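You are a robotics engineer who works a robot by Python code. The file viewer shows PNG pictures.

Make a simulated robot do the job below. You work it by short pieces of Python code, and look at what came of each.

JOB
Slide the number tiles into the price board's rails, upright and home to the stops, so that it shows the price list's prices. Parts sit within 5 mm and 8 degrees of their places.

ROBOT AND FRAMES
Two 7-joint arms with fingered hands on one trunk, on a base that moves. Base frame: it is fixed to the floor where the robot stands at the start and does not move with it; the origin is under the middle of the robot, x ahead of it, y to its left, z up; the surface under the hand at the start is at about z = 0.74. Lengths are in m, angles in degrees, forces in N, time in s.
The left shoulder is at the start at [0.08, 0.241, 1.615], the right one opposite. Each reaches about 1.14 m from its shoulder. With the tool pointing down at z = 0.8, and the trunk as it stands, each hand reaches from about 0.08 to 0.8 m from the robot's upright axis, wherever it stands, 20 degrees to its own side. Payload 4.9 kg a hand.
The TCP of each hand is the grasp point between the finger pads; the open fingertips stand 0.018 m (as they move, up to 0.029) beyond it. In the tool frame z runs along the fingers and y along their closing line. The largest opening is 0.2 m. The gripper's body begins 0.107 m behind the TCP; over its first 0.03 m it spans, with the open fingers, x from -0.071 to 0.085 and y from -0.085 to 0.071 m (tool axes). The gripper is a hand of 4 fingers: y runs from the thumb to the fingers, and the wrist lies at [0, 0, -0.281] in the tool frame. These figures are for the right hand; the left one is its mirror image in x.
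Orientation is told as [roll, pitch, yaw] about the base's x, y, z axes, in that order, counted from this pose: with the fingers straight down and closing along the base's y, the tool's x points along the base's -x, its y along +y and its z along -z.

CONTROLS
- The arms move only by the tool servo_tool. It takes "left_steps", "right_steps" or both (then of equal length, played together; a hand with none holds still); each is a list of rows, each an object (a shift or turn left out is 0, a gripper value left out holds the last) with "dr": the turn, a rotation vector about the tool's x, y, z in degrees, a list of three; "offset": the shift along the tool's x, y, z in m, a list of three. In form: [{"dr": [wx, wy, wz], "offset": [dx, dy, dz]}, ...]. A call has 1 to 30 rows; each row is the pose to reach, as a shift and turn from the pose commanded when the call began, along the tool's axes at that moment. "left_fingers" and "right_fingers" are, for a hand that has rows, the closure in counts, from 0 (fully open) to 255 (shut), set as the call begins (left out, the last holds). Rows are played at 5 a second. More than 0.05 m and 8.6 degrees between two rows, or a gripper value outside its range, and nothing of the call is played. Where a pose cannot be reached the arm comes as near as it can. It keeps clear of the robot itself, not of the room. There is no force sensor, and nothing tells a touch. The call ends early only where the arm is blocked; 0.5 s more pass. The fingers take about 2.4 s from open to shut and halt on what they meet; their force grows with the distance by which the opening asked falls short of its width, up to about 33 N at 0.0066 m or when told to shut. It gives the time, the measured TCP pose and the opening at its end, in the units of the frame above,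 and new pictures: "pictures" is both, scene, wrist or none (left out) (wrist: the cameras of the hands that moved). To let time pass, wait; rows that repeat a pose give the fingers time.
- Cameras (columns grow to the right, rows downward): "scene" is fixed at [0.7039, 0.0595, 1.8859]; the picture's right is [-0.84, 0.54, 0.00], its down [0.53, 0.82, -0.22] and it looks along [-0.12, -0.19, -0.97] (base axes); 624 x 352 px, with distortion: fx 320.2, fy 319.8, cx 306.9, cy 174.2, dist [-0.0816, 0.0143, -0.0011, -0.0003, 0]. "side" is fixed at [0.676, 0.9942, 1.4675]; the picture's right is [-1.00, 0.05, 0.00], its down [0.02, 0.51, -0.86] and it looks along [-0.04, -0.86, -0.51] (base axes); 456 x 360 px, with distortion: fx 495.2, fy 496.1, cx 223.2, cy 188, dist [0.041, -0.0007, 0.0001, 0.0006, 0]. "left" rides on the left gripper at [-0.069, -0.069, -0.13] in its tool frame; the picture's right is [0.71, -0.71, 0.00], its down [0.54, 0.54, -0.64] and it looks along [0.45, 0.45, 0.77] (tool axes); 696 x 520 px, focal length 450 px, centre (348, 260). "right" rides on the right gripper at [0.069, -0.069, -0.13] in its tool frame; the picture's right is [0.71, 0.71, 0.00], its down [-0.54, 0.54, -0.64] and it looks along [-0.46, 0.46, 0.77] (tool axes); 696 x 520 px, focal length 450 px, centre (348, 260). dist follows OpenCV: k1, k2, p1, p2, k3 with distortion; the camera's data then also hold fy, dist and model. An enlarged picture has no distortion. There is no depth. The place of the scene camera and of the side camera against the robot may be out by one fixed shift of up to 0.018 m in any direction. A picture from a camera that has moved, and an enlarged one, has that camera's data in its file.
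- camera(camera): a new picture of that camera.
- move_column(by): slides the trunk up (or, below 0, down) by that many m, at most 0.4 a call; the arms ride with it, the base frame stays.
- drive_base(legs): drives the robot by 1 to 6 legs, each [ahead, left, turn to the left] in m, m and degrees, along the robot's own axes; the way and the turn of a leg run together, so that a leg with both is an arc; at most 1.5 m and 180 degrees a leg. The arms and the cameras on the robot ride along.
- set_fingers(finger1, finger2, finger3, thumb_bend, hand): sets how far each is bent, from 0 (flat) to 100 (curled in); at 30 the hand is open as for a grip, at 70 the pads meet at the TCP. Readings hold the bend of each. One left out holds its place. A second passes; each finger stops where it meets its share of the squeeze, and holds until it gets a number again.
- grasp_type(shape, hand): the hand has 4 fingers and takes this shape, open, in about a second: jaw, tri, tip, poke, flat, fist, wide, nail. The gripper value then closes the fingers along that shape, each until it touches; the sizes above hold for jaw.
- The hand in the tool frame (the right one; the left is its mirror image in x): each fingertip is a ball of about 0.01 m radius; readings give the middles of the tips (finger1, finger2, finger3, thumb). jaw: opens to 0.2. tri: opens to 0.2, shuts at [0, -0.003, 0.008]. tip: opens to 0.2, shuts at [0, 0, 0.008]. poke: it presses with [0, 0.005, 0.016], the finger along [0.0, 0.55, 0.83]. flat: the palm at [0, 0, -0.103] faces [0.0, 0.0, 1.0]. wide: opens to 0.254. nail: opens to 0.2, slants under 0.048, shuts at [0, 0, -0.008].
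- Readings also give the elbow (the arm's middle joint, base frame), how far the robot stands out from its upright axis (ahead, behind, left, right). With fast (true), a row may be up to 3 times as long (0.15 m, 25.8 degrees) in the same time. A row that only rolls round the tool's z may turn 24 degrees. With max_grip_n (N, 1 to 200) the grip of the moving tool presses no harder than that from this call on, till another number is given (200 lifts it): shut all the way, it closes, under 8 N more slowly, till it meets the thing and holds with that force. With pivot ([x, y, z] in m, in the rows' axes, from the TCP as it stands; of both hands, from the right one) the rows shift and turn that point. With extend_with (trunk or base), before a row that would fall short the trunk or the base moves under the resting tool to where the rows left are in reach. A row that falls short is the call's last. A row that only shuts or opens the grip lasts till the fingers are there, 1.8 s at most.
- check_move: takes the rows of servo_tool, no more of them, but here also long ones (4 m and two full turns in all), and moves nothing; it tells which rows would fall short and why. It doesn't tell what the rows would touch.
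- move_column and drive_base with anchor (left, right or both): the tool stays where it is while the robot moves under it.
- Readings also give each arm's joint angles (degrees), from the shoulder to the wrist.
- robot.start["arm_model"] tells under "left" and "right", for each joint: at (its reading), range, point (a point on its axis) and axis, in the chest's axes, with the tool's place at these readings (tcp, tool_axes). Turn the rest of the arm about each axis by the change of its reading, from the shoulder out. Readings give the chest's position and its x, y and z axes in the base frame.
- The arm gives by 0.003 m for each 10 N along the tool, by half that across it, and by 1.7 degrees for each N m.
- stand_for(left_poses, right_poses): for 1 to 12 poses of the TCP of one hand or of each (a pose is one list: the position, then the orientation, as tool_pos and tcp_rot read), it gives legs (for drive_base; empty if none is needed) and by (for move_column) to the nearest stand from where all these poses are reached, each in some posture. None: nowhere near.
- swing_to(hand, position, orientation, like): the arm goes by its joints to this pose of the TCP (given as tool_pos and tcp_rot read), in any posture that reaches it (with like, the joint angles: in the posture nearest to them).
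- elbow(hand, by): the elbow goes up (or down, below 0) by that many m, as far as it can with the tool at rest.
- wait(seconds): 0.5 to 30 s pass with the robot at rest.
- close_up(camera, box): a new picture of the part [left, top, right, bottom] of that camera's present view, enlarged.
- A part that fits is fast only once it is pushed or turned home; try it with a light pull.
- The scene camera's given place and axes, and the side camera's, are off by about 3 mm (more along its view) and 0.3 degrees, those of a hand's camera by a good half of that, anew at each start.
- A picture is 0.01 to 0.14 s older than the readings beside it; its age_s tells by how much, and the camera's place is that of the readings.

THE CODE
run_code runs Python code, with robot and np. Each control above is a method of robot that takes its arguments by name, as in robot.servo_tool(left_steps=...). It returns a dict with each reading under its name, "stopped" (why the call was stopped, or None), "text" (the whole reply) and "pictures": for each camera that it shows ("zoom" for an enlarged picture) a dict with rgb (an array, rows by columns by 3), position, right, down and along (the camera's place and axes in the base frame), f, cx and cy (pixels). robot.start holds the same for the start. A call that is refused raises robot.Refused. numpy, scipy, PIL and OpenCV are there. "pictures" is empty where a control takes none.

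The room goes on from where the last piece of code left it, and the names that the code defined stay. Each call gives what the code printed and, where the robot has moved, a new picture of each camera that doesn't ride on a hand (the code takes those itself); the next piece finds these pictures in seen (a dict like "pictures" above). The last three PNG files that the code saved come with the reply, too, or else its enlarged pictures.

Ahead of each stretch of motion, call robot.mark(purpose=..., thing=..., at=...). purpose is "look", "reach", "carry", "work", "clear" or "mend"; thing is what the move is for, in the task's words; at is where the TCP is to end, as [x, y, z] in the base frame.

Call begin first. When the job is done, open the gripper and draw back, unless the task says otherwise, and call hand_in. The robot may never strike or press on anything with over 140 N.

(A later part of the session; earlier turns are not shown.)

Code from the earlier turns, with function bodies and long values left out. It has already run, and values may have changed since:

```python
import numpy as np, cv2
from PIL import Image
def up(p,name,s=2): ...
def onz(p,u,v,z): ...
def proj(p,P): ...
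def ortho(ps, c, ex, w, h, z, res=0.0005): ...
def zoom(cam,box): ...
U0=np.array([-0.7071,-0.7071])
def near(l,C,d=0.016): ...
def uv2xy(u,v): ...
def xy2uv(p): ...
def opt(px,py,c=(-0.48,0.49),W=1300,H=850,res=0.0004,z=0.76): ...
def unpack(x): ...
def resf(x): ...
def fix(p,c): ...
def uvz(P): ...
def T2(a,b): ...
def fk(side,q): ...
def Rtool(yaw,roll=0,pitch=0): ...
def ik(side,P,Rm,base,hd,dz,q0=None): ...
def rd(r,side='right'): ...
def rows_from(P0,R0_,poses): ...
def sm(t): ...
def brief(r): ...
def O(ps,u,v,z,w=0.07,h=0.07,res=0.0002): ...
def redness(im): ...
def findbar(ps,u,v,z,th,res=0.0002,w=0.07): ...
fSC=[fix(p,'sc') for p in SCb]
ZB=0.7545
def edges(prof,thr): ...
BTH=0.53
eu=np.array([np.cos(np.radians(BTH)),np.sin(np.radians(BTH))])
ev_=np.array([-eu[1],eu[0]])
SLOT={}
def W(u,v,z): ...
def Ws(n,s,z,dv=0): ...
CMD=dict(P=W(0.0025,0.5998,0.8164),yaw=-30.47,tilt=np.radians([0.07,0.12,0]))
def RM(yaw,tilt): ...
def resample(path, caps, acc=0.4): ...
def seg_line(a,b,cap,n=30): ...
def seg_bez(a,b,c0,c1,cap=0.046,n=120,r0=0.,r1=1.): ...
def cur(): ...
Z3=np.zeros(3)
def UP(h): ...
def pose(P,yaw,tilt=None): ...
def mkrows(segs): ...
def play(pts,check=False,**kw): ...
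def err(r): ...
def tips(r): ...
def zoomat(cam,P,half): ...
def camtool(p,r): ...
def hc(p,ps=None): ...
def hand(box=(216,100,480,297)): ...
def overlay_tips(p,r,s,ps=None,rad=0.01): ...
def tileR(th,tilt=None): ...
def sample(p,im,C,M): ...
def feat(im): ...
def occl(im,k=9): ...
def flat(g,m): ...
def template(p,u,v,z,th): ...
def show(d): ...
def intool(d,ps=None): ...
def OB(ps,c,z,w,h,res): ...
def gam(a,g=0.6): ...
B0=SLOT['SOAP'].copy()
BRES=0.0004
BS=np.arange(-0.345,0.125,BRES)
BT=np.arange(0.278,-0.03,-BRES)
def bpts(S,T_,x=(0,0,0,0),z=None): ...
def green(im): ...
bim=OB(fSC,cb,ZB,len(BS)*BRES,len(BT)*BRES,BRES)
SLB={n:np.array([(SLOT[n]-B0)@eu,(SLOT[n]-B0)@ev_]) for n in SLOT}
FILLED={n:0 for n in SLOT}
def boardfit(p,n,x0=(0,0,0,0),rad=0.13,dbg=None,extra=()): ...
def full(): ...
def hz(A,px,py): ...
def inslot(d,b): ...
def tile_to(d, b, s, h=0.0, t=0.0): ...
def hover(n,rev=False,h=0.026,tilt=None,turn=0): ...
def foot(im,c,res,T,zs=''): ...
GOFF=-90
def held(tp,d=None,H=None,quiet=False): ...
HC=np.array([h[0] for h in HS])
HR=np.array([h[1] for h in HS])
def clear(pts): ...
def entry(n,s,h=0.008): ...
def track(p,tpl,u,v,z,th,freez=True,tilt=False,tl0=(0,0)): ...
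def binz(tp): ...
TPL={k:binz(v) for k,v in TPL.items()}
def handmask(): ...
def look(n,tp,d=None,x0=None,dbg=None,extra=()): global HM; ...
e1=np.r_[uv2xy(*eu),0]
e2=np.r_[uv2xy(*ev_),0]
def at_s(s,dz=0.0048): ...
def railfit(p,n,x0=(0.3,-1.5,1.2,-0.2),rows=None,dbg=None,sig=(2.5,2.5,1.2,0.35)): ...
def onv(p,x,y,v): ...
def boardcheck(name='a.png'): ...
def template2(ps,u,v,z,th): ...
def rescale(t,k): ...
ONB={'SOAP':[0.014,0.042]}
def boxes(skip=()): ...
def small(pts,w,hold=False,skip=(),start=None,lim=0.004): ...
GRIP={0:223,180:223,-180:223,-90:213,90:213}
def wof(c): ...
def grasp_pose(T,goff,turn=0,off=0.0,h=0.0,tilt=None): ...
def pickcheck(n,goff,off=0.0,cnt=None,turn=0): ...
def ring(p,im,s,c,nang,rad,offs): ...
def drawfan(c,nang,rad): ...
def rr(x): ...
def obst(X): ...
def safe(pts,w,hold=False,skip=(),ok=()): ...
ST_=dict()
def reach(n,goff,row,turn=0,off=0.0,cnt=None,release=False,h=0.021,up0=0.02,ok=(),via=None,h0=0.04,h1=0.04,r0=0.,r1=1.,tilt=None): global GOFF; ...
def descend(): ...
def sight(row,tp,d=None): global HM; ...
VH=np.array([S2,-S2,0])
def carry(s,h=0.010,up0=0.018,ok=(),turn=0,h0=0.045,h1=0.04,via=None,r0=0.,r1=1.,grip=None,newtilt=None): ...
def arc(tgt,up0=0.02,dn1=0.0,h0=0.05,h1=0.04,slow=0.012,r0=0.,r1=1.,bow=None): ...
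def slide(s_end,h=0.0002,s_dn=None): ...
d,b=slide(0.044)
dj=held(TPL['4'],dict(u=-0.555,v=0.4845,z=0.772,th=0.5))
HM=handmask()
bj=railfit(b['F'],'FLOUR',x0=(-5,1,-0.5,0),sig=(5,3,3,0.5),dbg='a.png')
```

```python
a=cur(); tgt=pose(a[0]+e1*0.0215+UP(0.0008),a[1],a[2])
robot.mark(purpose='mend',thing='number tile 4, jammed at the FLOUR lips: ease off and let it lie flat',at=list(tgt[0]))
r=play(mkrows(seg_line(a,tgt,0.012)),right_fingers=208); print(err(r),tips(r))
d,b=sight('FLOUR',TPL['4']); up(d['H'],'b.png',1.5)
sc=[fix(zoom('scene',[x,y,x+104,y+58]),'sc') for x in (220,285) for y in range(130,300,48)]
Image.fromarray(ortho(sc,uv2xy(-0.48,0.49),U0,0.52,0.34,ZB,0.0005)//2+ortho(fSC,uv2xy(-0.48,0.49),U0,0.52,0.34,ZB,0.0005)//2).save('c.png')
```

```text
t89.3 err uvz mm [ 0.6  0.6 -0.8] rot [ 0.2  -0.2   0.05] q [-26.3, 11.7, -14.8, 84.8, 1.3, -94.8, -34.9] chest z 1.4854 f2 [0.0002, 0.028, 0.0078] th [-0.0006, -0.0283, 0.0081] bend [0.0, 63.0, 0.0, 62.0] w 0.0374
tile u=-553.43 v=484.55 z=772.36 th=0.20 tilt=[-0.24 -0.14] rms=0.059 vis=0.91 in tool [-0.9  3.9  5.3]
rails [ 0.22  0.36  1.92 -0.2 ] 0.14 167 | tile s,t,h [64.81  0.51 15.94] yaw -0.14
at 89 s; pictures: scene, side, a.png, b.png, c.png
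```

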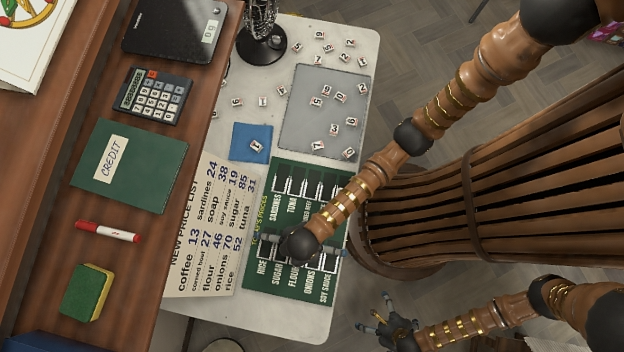

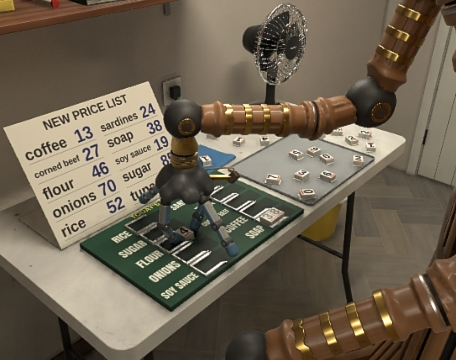

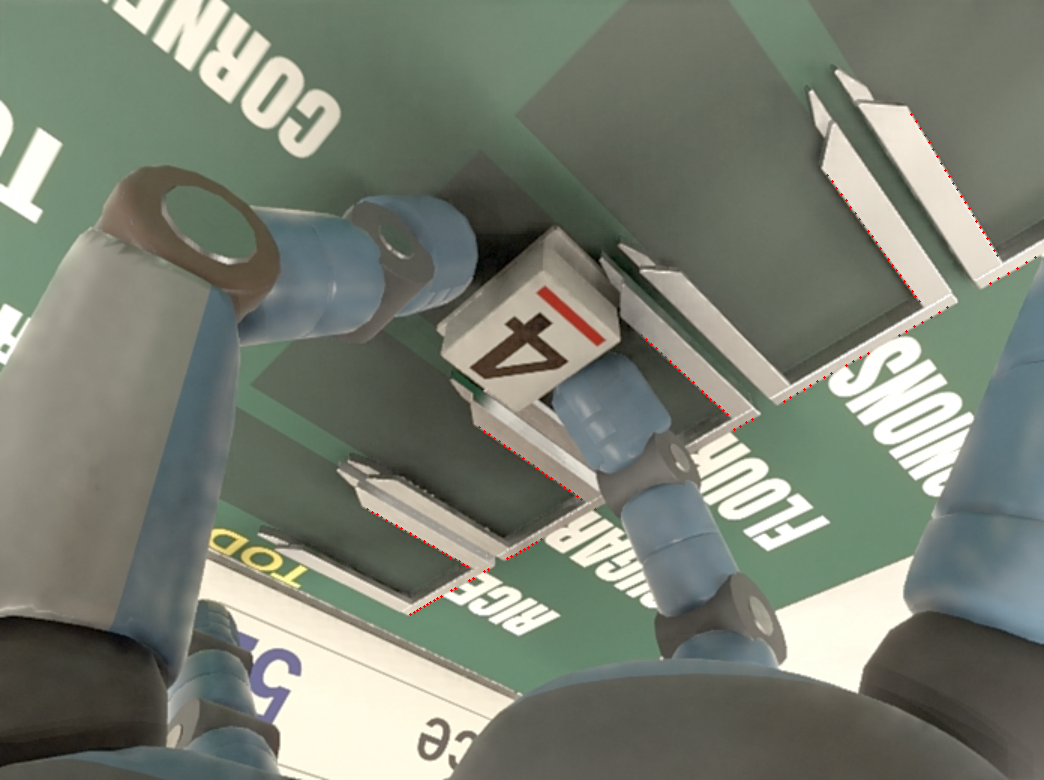

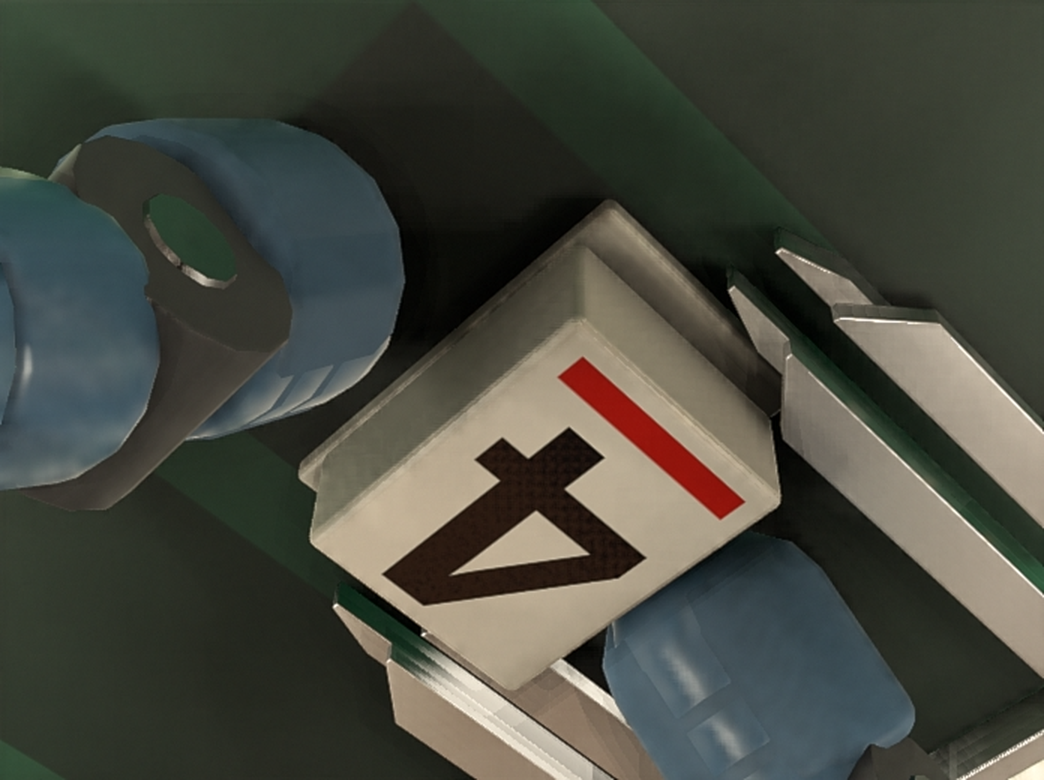

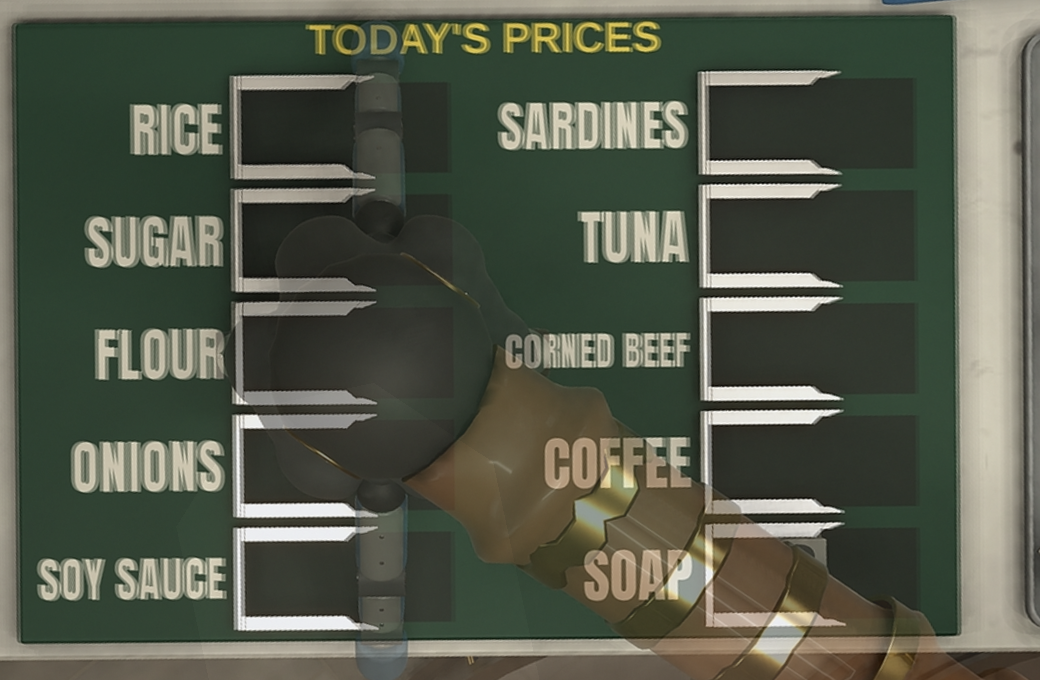

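```python
def reboard(sc):
    global B0,BTH,eu,ev_,e1,e2
    cb=B0+eu*(BS[0]+BS[-1]+BRES)/2+ev_*(BT[0]+BT[-1]-BRES)/2; new=OB(sc,cb,ZB,len(BS)*BRES,len(BT)*BRES,BRES).astype(np.float32)[...,0]; old=bim.astype(np.float32)[...,0]; A=[];Y=[]
    for n,(s0,t0) in SLB.items():
        i=int((BT[0]-t0)/BRES); j=int((s0-0.03-BS[0])/BRES); t=old[i-40:i+40,j-55:j+55]; w=new[max(i-65,0):i+65,j-80:j+80]
        m=cv2.matchTemplate(w,t,cv2.TM_CCOEFF_NORMED); y,x=np.unravel_index(m.argmax(),m.shape)
        if m.max()<0.9 or not(0<y<m.shape[0]-1 and 0<x<m.shape[1]-1): continue
        sub=lambda a,b,c:0.5*(a-c)/(a-2*b+c); dx=(x+sub(*m[y,x-1:x+2])-25)*BRES; dy=-(y+sub(*m[y-1:y+2,x])-(i-40-max(i-65,0)))*BRES
        A+=[[1,0,-t0],[0,1,s0-0.03]]; Y+=[dx,dy]
    x=np.linalg.lstsq(np.array(A),np.array(Y),rcond=None)[0]; print('board moved',(x[:2]*1000).round(2),'mm',round(np.degrees(x[2]),3),'deg; patches',len(Y)//2)
    B0=B0+eu*x[0]+ev_*x[1]; BTH+=np.degrees(x[2]); eu=np.array([np.cos(np.radians(BTH)),np.sin(np.radians(BTH))]); ev_=np.array([-eu[1],eu[0]]); e1=np.r_[uv2xy(*eu),0]; e2=np.r_[uv2xy(*ev_),0]
    for n in SLOT: SLOT[n]=B0+eu*SLB[n][0]+ev_*SLB[n][1]
reboard(sc); ST_.pop(('x',0)); FLAT=16.4
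a=cur(); tgt=pose(a[0]-e1*0.0265-UP(0.0008)-e2*0.0003,a[1],a[2])
robot.mark(purpose='work',thing='push number tile 4 into the FLOUR rails',at=list(tgt[0]))
r=play(mkrows(seg_line(a,tgt,0.008))); print(err(r),tips(r))
P=xy2uv(CMD['P']); d,b=sight('FLOUR',TPL['4'],dict(u=P[0]+0.005,v=P[1],z=0.772,th=0.5)); up(d['H'],'b.png',1.5)
```

```text
board moved [-2.09  0.38] mm -0.028 deg; patches 8
t90.6 err uvz mm [-2.3 -0.4  1. ] rot [-0.01 -0.13  0.04] q [-28.2, 14.8, -15.5, 81.0, 2.2, -94.0, -32.5] chest z 1.4855 f2 [0.0002, 0.028, 0.0078] th [-0.0006, -0.0283, 0.0081] bend [0.0, 63.0, 0.0, 62.0] w 0.0373
tile u=-571.59 v=484.84 z=771.24 th=-1.15 tilt=[-0.27 -0.04] rms=0.057 vis=0.91 in tool [-1.7 -4.4  5.7]
rails [ 3.29  0.07  0.82 -0.16] 0.13 189 | tile s,t,h [45.62  0.77 15.92] yaw -1.49
at 91 s; pictures: scene, side, a.png, b.png
```

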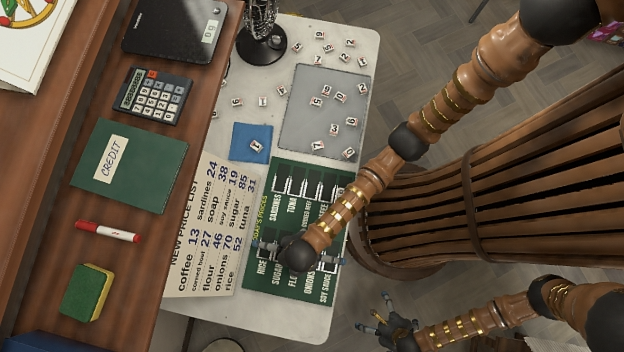

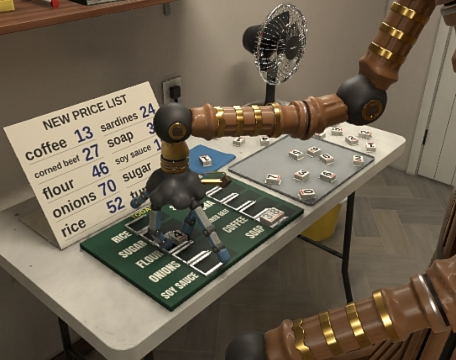

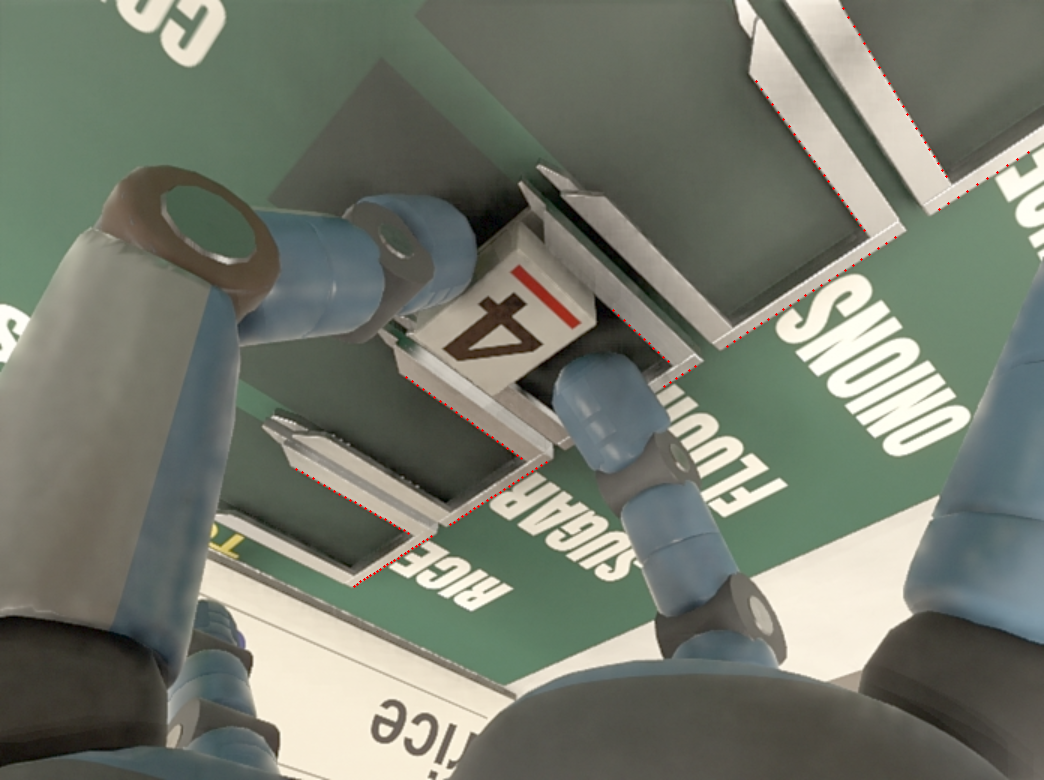

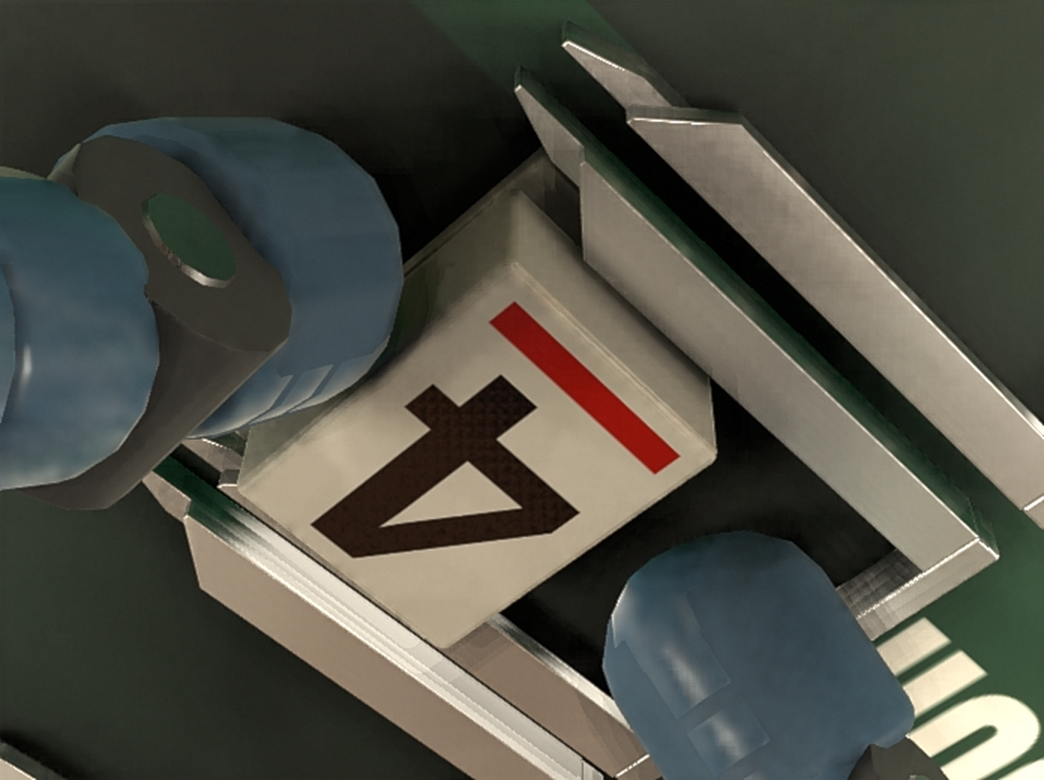

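```python
ONB['FLOUR']=[0.0456]; FILLED['FLOUR']=1
def arc(tgt,up0=0.02,dn1=0.0,h0=0.05,h1=0.04,slow=0.012,r0=0.,r1=1.,bow=None,lead=Z3):
    a=cur(); a1=(a[0]+UP(up0)+lead,a[1],a[2]); b1=(tgt[0]+UP(dn1),tgt[1],tgt[2])
    def make(bw):
        s=seg_line(a,a1,slow) if up0>0 else []
        mid=seg_bez(a1,b1,UP(h0),UP(h1),r0=r0,r1=r1); n=len(mid)
        for i,((P,y,t),c) in enumerate(mid):
            f=sm((i+1)/n); s.append(((P-VH*bw*4*f*(1-f),y,t),c))
        if dn1>0: s+=seg_line(b1,tgt,slow)
        return s
    if bow is not None: return make(bow)
    def worst(pts):
        c=clear(pts); return min([v[0] for v in c.values()]+[0.05])
    ends=min(worst([a]),min((dd-HR).min() for dd in obst(tgt[0]+HC@RM(tgt[1],tgt[2]).T).values())); want=min(0.03,ends-0.003); best=None
    for bw in (0,0.02,0.04,0.06,0.08,0.11,0.14,0.17):
        s=make(bw); w=worst(mkrows(s))
        if best is None or w>best[0]: best=(w,s,bw)
        if w>=want: break
    if best[2]: print('bow',best[2])
    return best[1]
d=reach('6b',-90,'FLOUR',via=lambda t:arc(t,up0=0.022,h0=0.04,h1=0.045,lead=e1*0.003),ok=('FLOUR0',)); up(full(),'b.png',1.5); up(zoomat('side',CMD['P']+UP(0.03),60),'c.png',2.5)
```

```text
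bow 0.08
rows 16 big {'sign': (0.039, 5), 'shelf': (0.049, 11)} small {}
t95.1 err uvz mm [-0.1  1.3  0.3] rot [-0.08 -0.18 -0.04] q [10.1, 33.8, 14.2, 52.9, -7.8, -85.7, -28.1] chest z 1.485 f2 [-0.0001, 0.0317, 0.0077] th [0.0001, -0.0316, 0.0085] bend [0.0, 61.0, 0.0, 61.0] w 0.0453 [0.1457, -0.0004, -0.0127]
tile u=-83.11 v=832.45 z=755.72 th=22.46 tilt=[-0.2   0.52] rms=0.050 vis=0.90 in tool [ 2.1 -2.4 25.6]
against the map -1.1 -3.0 -0.6 1.0
at 95 s; pictures: scene, side, b.png, c.png
```

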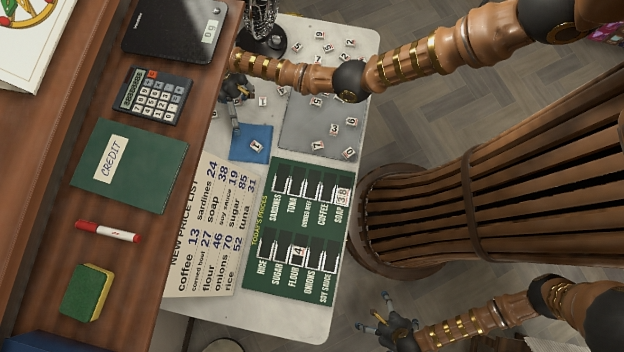

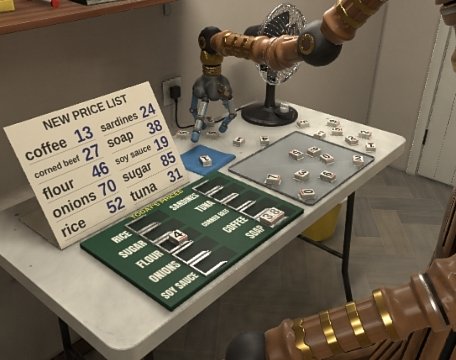

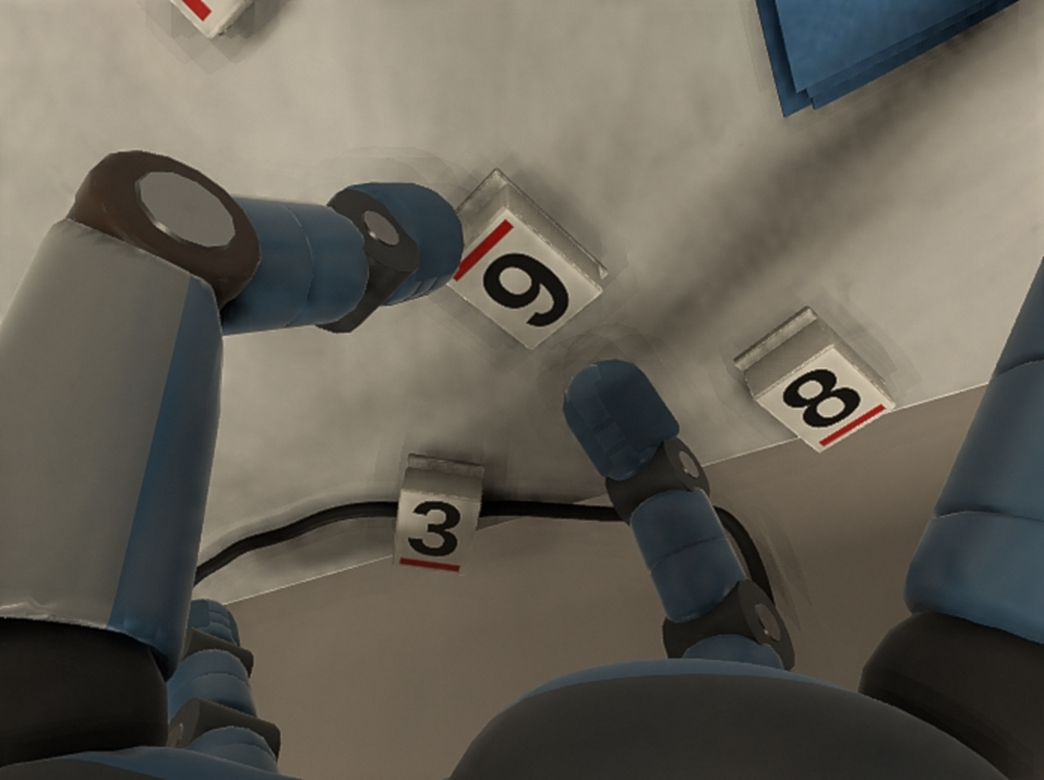

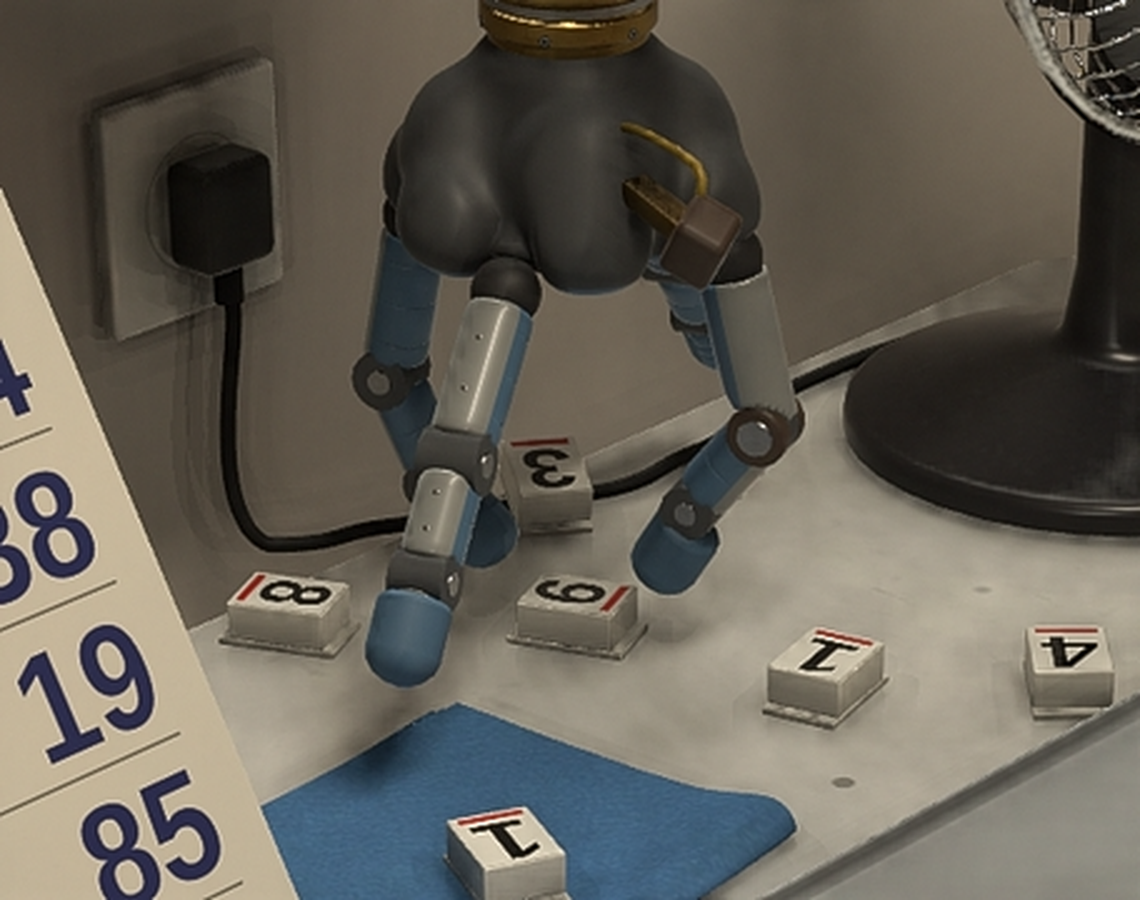

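```python
H3c=hc(zoom('right',[230,285,360,395])); H8b=hc(zoom('right',[470,190,620,315])); Fwall=full()
C=onz(H3c,*proj(H3c,onz(Fwall,435/1.5,535/1.5,0.763)),0.763); uv=xy2uv(C)
d3c=track(H3c,TPL['3'],uv[0],uv[1],0.763,145,tilt=True,tl0=(-15,0)); d3c=track(H3c,TPL['3'],d3c['u'],d3c['v'],d3c['z'],d3c['th'],tilt=True,tl0=d3c['tilt']); print('3c',show(d3c))
d8b=track(H8b,TPL['8'],-0.152,0.909,0.7557,205,tilt=True); print('8b',show(d8b))
print('cord',[uvz(onz(Fwall,x/1.5,y/1.5,0.7435)) for x,y in [(200,575),(260,535),(340,512),(395,510),(485,508),(540,510),(610,513)]])
print('edge',[uvz(onz(Fwall,x/1.5,y/1.5,0.74)) for x,y in [(240,601),(390,556),(720,461),(980,385)]])
up(H3c,'b.png',1.5)
descend()
d,b=carry(0.084); up(zoomat('side',CMD['P']+UP(0.03),70),'c.png',2.5)
```

```text
3c u=-14.37 v=912.69 z=760.17 th=146.05 tilt=[-11.3   -2.12] rms=0.035 vis=0.97
8b u=-152.65 v=909.24 z=755.32 th=205.07 tilt=[ 0.49 -0.19] rms=0.022 vis=0.96
cord [array([0.1013, 0.9151, 0.7435]), array([0.061 , 0.9032, 0.7435]), array([0.0239, 0.904 , 0.7435]), array([0.0039, 0.9114, 0.7435]), array([-0.0282,  0.9241,  0.7435]), array([-0.0471,  0.9336,  0.7435]), array([-0.0711,  0.946 ,  0.7435])]
edge [array([0.1029, 0.9416, 0.74  ]), array([0.0236, 0.9397, 0.74  ]), array([-0.1163,  0.9384,  0.74  ]), array([-0.2034,  0.9371,  0.74  ])]
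t96.2 err uvz mm [0.5 0.3 0. ] rot [ 0.12  0.28 -0.06] q [10.4, 34.0, 13.9, 49.4, -7.8, -82.7, -28.8] chest z 1.485 f2 [-0.0001, 0.0317, 0.0077] th [0.0001, -0.0316, 0.0085] bend [0.0, 61.0, 0.0, 61.0] w 0.0453
tile u=-82.85 v=833.28 z=756.32 th=22.46 tilt=[-0.08  0.33] rms=0.053 vis=0.91 in tool [-0.6  0.7  3.9]
bow 0.06
rows 18 big {'sign': (0.03, 7), 'fanbase': (0.042, 1)} small {'FLOUR0': (3.7, 'tile', 14)} {}
t101.3 err uvz mm [-0.8  0.8  3.2] rot [ 0.07 -0.07  0.4 ] q [-31.8, 11.1, -5.8, 86.8, 1.1, -97.7, 51.4] chest z 1.4853 f2 [0.0002, 0.0254, 0.0066] th [0.0002, -0.0255, 0.0068] bend [24.0, 64.0, 25.0, 63.0] w 0.0345
[[0.1408, 0.0001, -0.0099], [0.0002, 0.0257, 0.0078], [-0.1402, -0.0004, -0.0102], [-0.0003, -0.0266, 0.0081]]
tile u=-534.56 v=484.17 z=781.01 th=0.36 tilt=[-0.04  0.38] rms=0.070 vis=0.91 in tool [-0.6 -0.7  3.9]
rails [ 1.46 -2.01 -1.01 -0.2 ] 0.13 108 | tile s,t,h [84.49  1.96 27.52] yaw 0.06
at 102 s; pictures: scene, side, b.png, a.png, c.png
```

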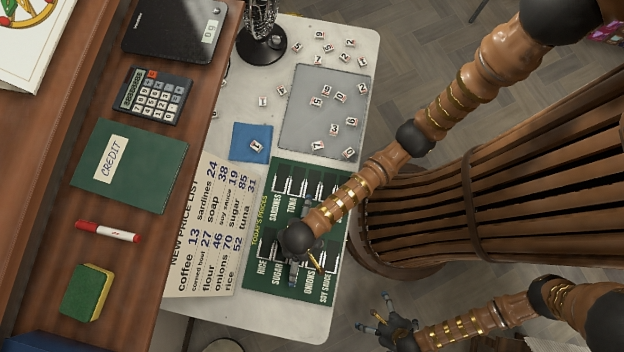

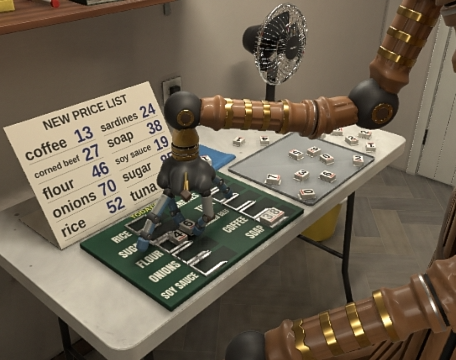

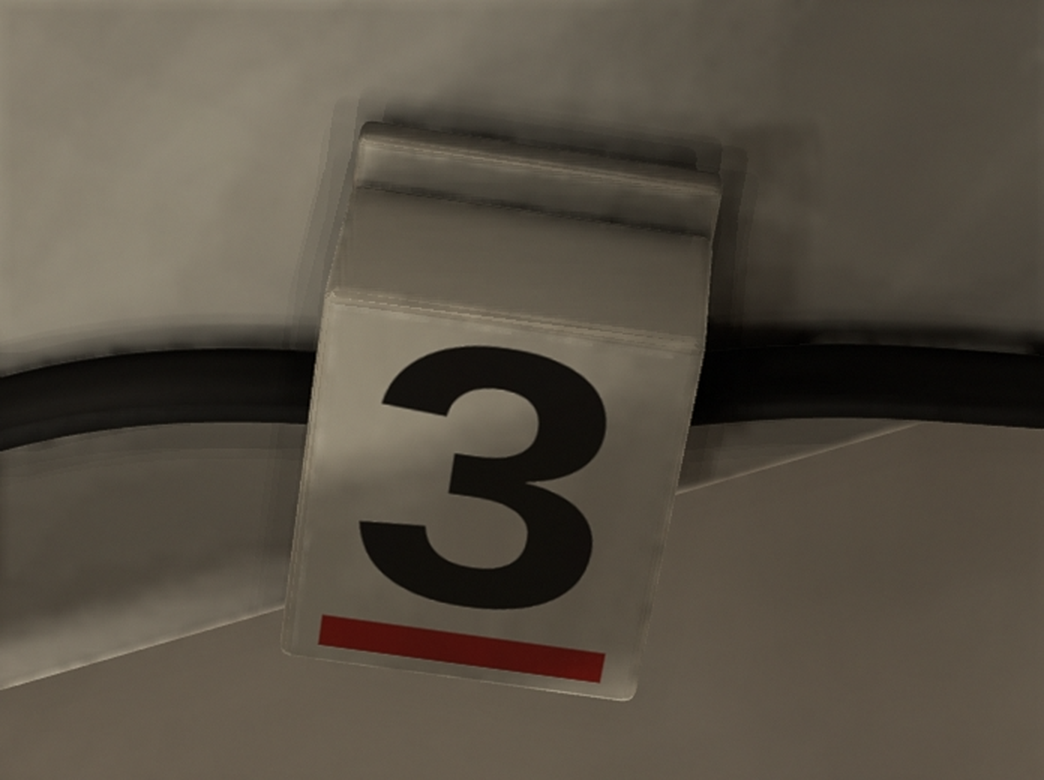

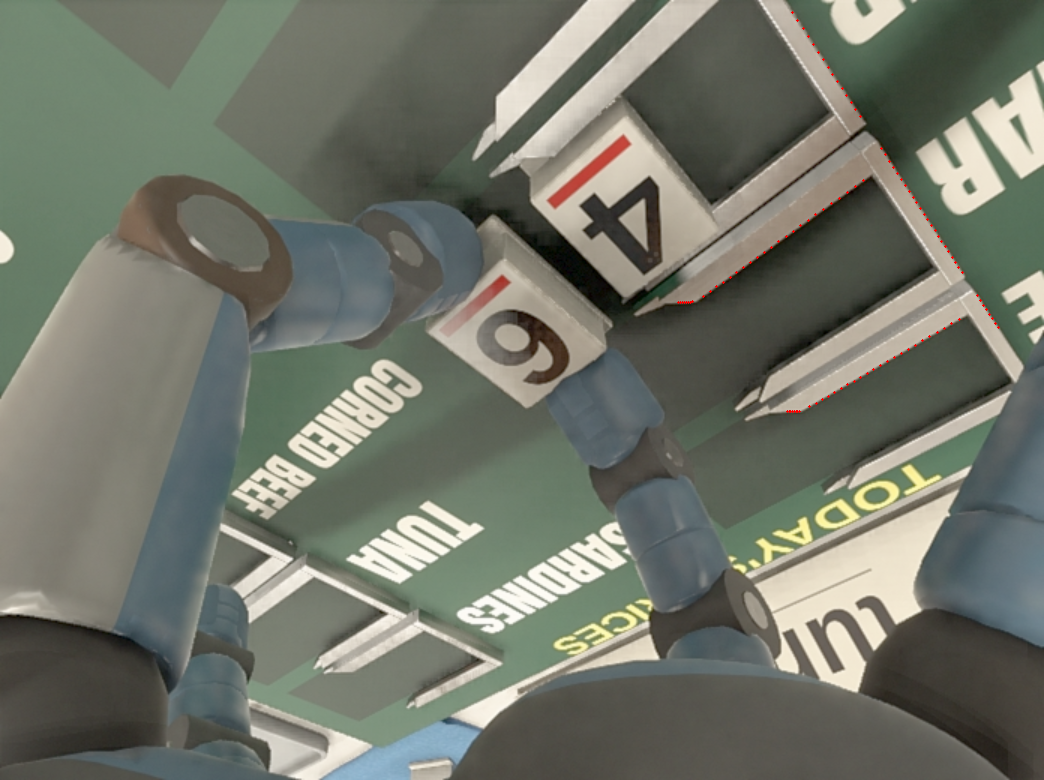

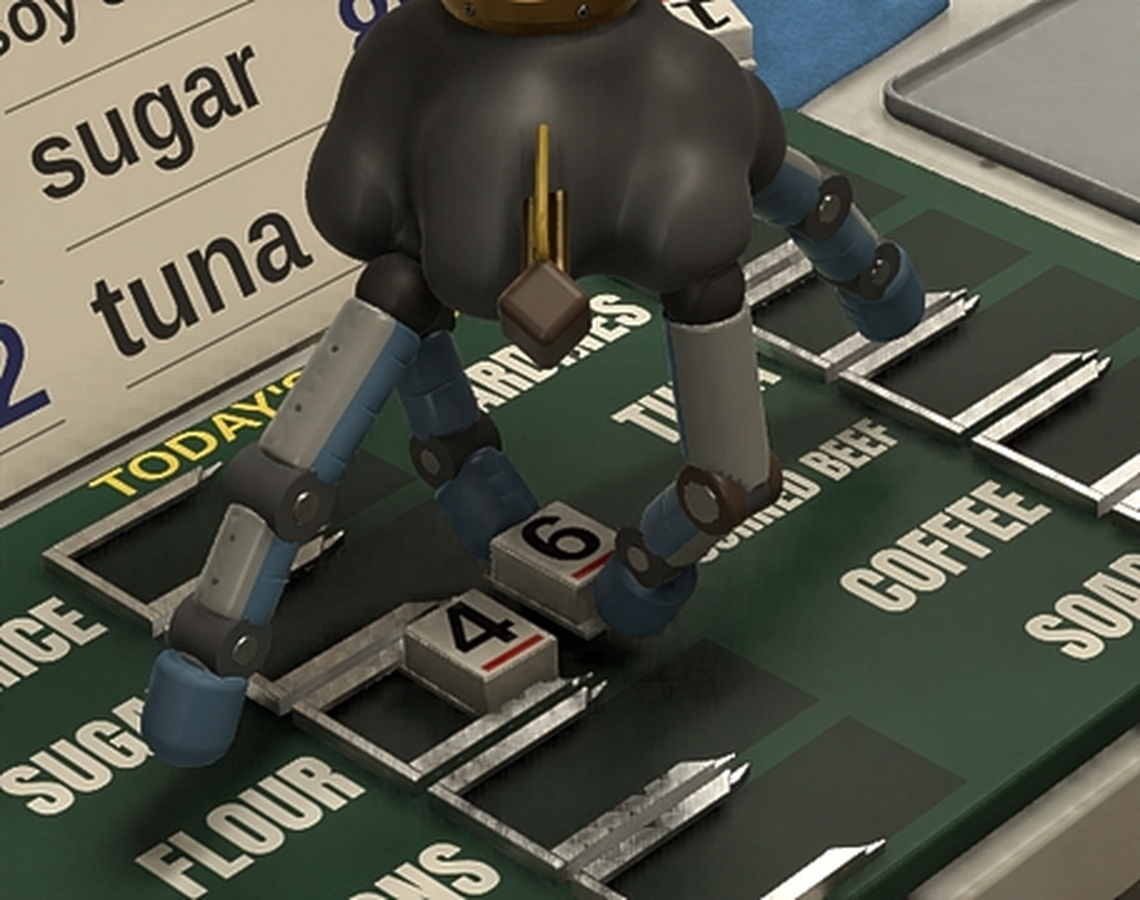

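```python
GRIP[-90]=GRIP[90]=215
def setdown(s_end,s_dn=None,h=0.0003):
    d,b=ST_['d'],ST_['b']; s_dn=s_end if s_dn is None else s_dn
    p1=tile_to(d,b,s_dn,h+(0.0003 if s_end<s_dn else 0)); a=cur(); segs=seg_bez(a,p1,np.r_[(p1[0]-a[0])[:2]*0.5,-0.002],UP(0.004),cap=0.005)
    if s_end<s_dn: segs+=seg_line(p1,tile_to(d,b,s_end,h),0.010)
    r=play(mkrows(segs)); print(err(r),tips(r))
    ST_[('x',GOFF)]=tuple(0.5*np.array(b['x'])+0.5*np.array(ST_.get(('x',GOFF),b['x'])))
    d,b=sight(ST_['row'],TPL[ST_['n'][0]]); q,a=inslot(d,b); a=(a+180)%360-180
    assert d['rms']<0.16 and abs(q[1])<2.2 and abs(a)<3 and q[2]<FLAT+2.6, 'not set down as planned'
def slotpose(b,s,ztop,dz,t=0.0):
    q=b['o']+b['e1']*s+b['e2']*t; return pose(W(q[0],q[1],ztop+dz),-45+BTH+GOFF+round((CMD['yaw']+45-BTH-GOFF)/360)*360)
def behind():
    d,b=ST_['d'],ST_['b']; s=inslot(d,b)[0][0]/1000; zt=b['z']+FLAT/1000
    tgt=slotpose(b,s+0.031,zt,0.0046); a=cur()
    robot.mark(purpose='work',thing=f"push the {ST_['row']} tiles home to the stop",at=list(slotpose(b,0.064,zt,0.0046)[0]))
    r=play([a]+mkrows(seg_bez(a,tgt,UP(0.0015)+e1*0.004,-e1*0.01,cap=0.02)),right_fingers=197); print(err(r),tips(r))
    q=b['o']+b['e1']*s; return sight(ST_['row'],TPL[ST_['n'][0]],dict(u=q[0],v=q[1],z=zt,th=BTH))
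def push(s_end=0.0638):
    d,b=ST_['d'],ST_['b']; q,a=inslot(d,b); a=(a+180)%360-180; assert d['rms']<0.16 and abs(q[1])<2.3 and abs(a)<3.5 and abs(q[2]-FLAT)<1.6,'tile not ready for the push'
    zt=(d['z']+b['z']+FLAT/1000)/2; a=cur(); p1=slotpose(b,q[0]/1000+0.025,zt,0.0042); p2=slotpose(b,s_end+0.008,zt,0.0042); p3=slotpose(b,s_end,zt,0.0042)
    r=play([a]+mkrows(seg_line(a,p1,0.010)+seg_line(p1,p2,0.011)+seg_line(p2,p3,0.006)),right_fingers=246); print(err(r),r['right_fingertips'])
    row=ST_['row']; ONB[row]=[0.014,0.042]; FILLED[row]=2
def homecheck(row,digs):
    global HM
    F_=full(); b=ST_['b']; out=[]; C=Ws(row,0.028,ZB+0.017); c=proj(F_,C); Hh=hc(zoom('right',[int(np.clip(c[0]-130,0,436)),int(np.clip(c[1]-110,0,300)),int(np.clip(c[0]-130,0,436))+260,int(np.clip(c[1]-110,0,300))+220]))
    HM=handmask(); cv2.fillPoly(HM,[np.array([(200,230),(520,230),(660,370),(760,560),(760,700),(150,780),(150,500)])],0); cv2.fillPoly(HM,[np.array([(1044,0),(940,60),(870,620),(1044,620)])],0)
    for k,ss in ONB.items():
        for s in ss:
            C=Ws(k,s,ZB+0.0175); M=tileR(BTH)
            if (C-F_['position'])@F_['along']>0.05:
                cs=np.array([C+M@np.array([x,y*(1 if z==0 else 1.22),z]) for x in(-.014,.016) for y in(-.02,.02) for z in(0,-.012)]); cv2.fillConvexPoly(HM,cv2.convexHull((proj(F_,cs)*1.5).astype(np.int32)),0)
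    bb=railfit(F_,row,x0=tuple(b['x']),dbg='a.png'); print('rails',bb['x'].round(2),round(bb['rms'],2),bb['n'])
    for s,k in zip((0.014,0.042),digs):
        q=bb['o']+bb['e1']*s; d=track(Hh,TPL[k],q[0],q[1],bb['z']+0.0165,BTH,tilt=True); q,a=inslot(d,bb); print(k,'s,t,h',q.round(2),'yaw',round(a,1),'rms',round(d['rms'],3)); out.append(q)
    return out
setdown(0.0815); d,b=behind(); up(d['H'],'b.png',1.5)
```

```text
t103.1 err uvz mm [-0.3  0.5  2.3] rot [0.   0.   0.46] q [-32.1, 11.2, -6.0, 85.0, 1.1, -96.1, 51.8] chest z 1.4854 f2 [0.0002, 0.0257, 0.0078] th [-0.0003, -0.0266, 0.0081] bend [4.0, 64.0, 0.0, 63.0] w 0.1283
tile u=-537.59 v=482.08 z=770.67 th=0.29 tilt=[-0.22  0.44] rms=0.067 vis=0.91 in tool [-0.6 -0.8  3.4]
rails [ 1.27 -1.44 -0.61 -0.28] 0.13 105 | tile s,t,h [81.63 -0.67 16.78] yaw 0.07
t105.2 err uvz mm [-0.9  0.7  1.4] rot [ 0.   0.  -0.2] q [-30.4, 8.0, -5.1, 89.1, 0.7, -97.0, 49.8] chest z 1.4853 f2 [-0.0005, 0.0321, 0.0078] th [0.0008, -0.0332, 0.0079] bend [0.0, 61.0, 0.0, 61.0] w 0.0459
tile u=-537.10 v=481.96 z=771.68 th=0.45 tilt=[-0.17  0.36] rms=0.057 vis=0.91 in tool [30.5 -0.6  3.2]
rails [ 1.61 -1.51  0.55 -0.03] 0.13 51 | tile s,t,h [81.79 -0.78 16.63] yaw -0.02
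at 105 s; pictures: scene, side, a.png, b.png
```

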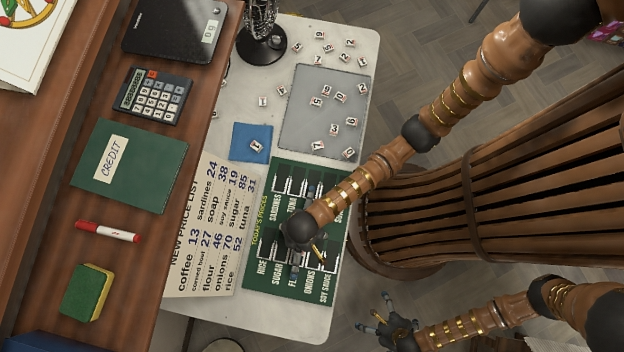

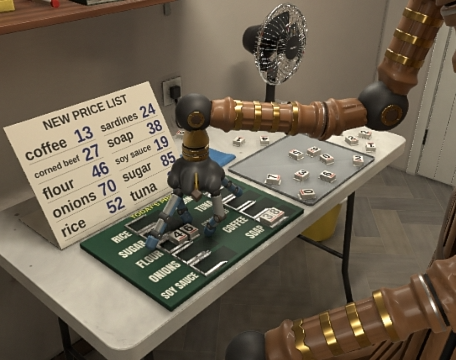

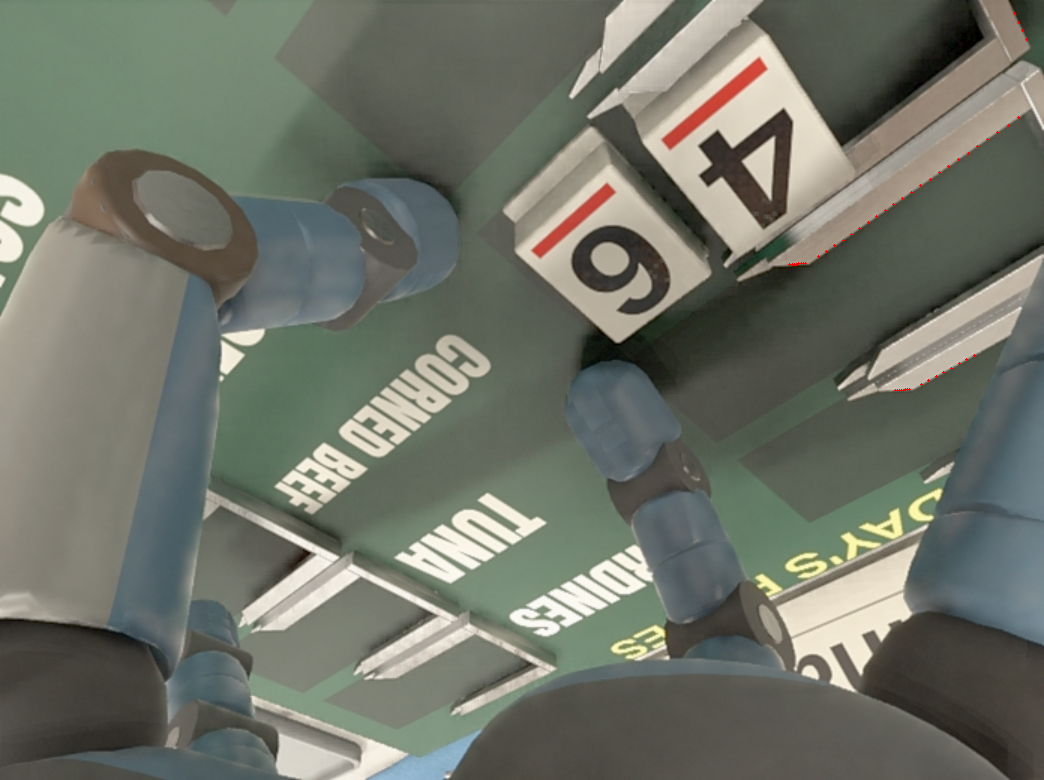

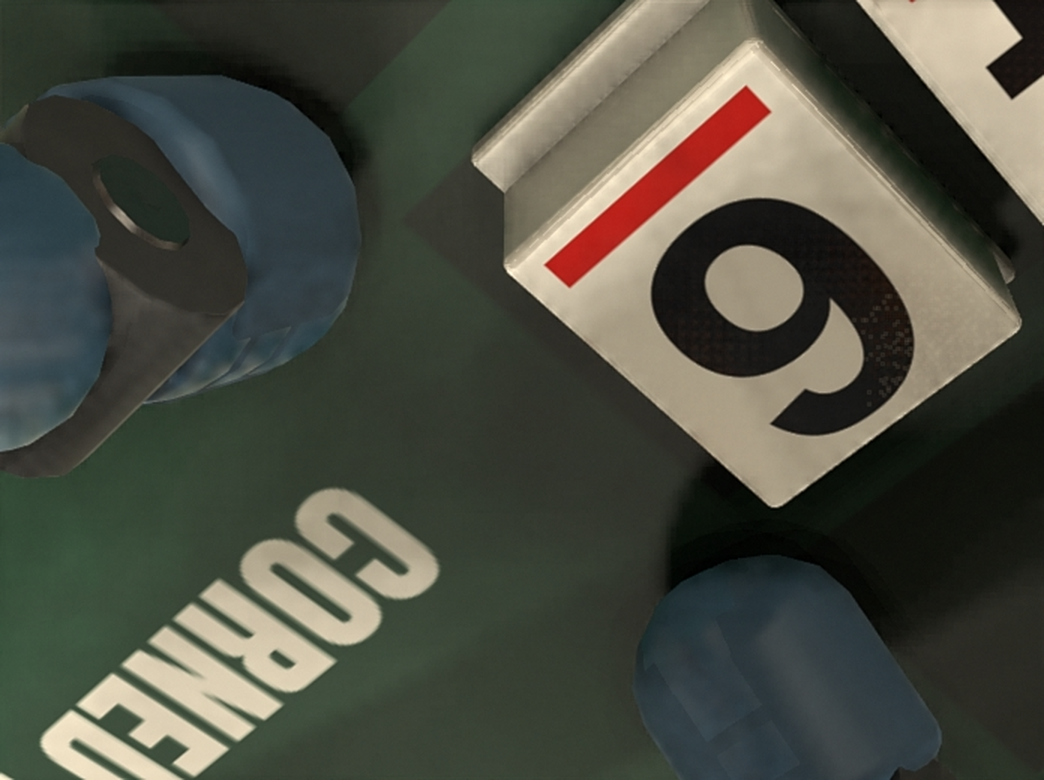

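```python
push(); homecheck('FLOUR','46'); up(zoomat('side',CMD['P'],38),'c.png',2.5)
```

```text
t107.9 err uvz mm [-0.7 -0.1  0.5] rot [-0.14  0.28 -0.2 ] q [-32.9, 13.0, -6.6, 82.7, 1.4, -95.8, 53.7] chest z 1.4853 [[0.1473, 0.0001, -0.0142], [-0.0009, 0.0138, 0.008], [-0.1461, -0.0002, -0.0125], [-0.0004, -0.0126, 0.0082]]
rails [ 0.43 -1.19  1.56  0.18] 0.16 94
4 s,t,h [14.5   1.04 16.37] yaw 0.0 rms 0.061
6 s,t,h [42.79  0.39 16.62] yaw 0.1 rms 0.064
at 108 s; pictures: scene, side, a.png, c.png
```

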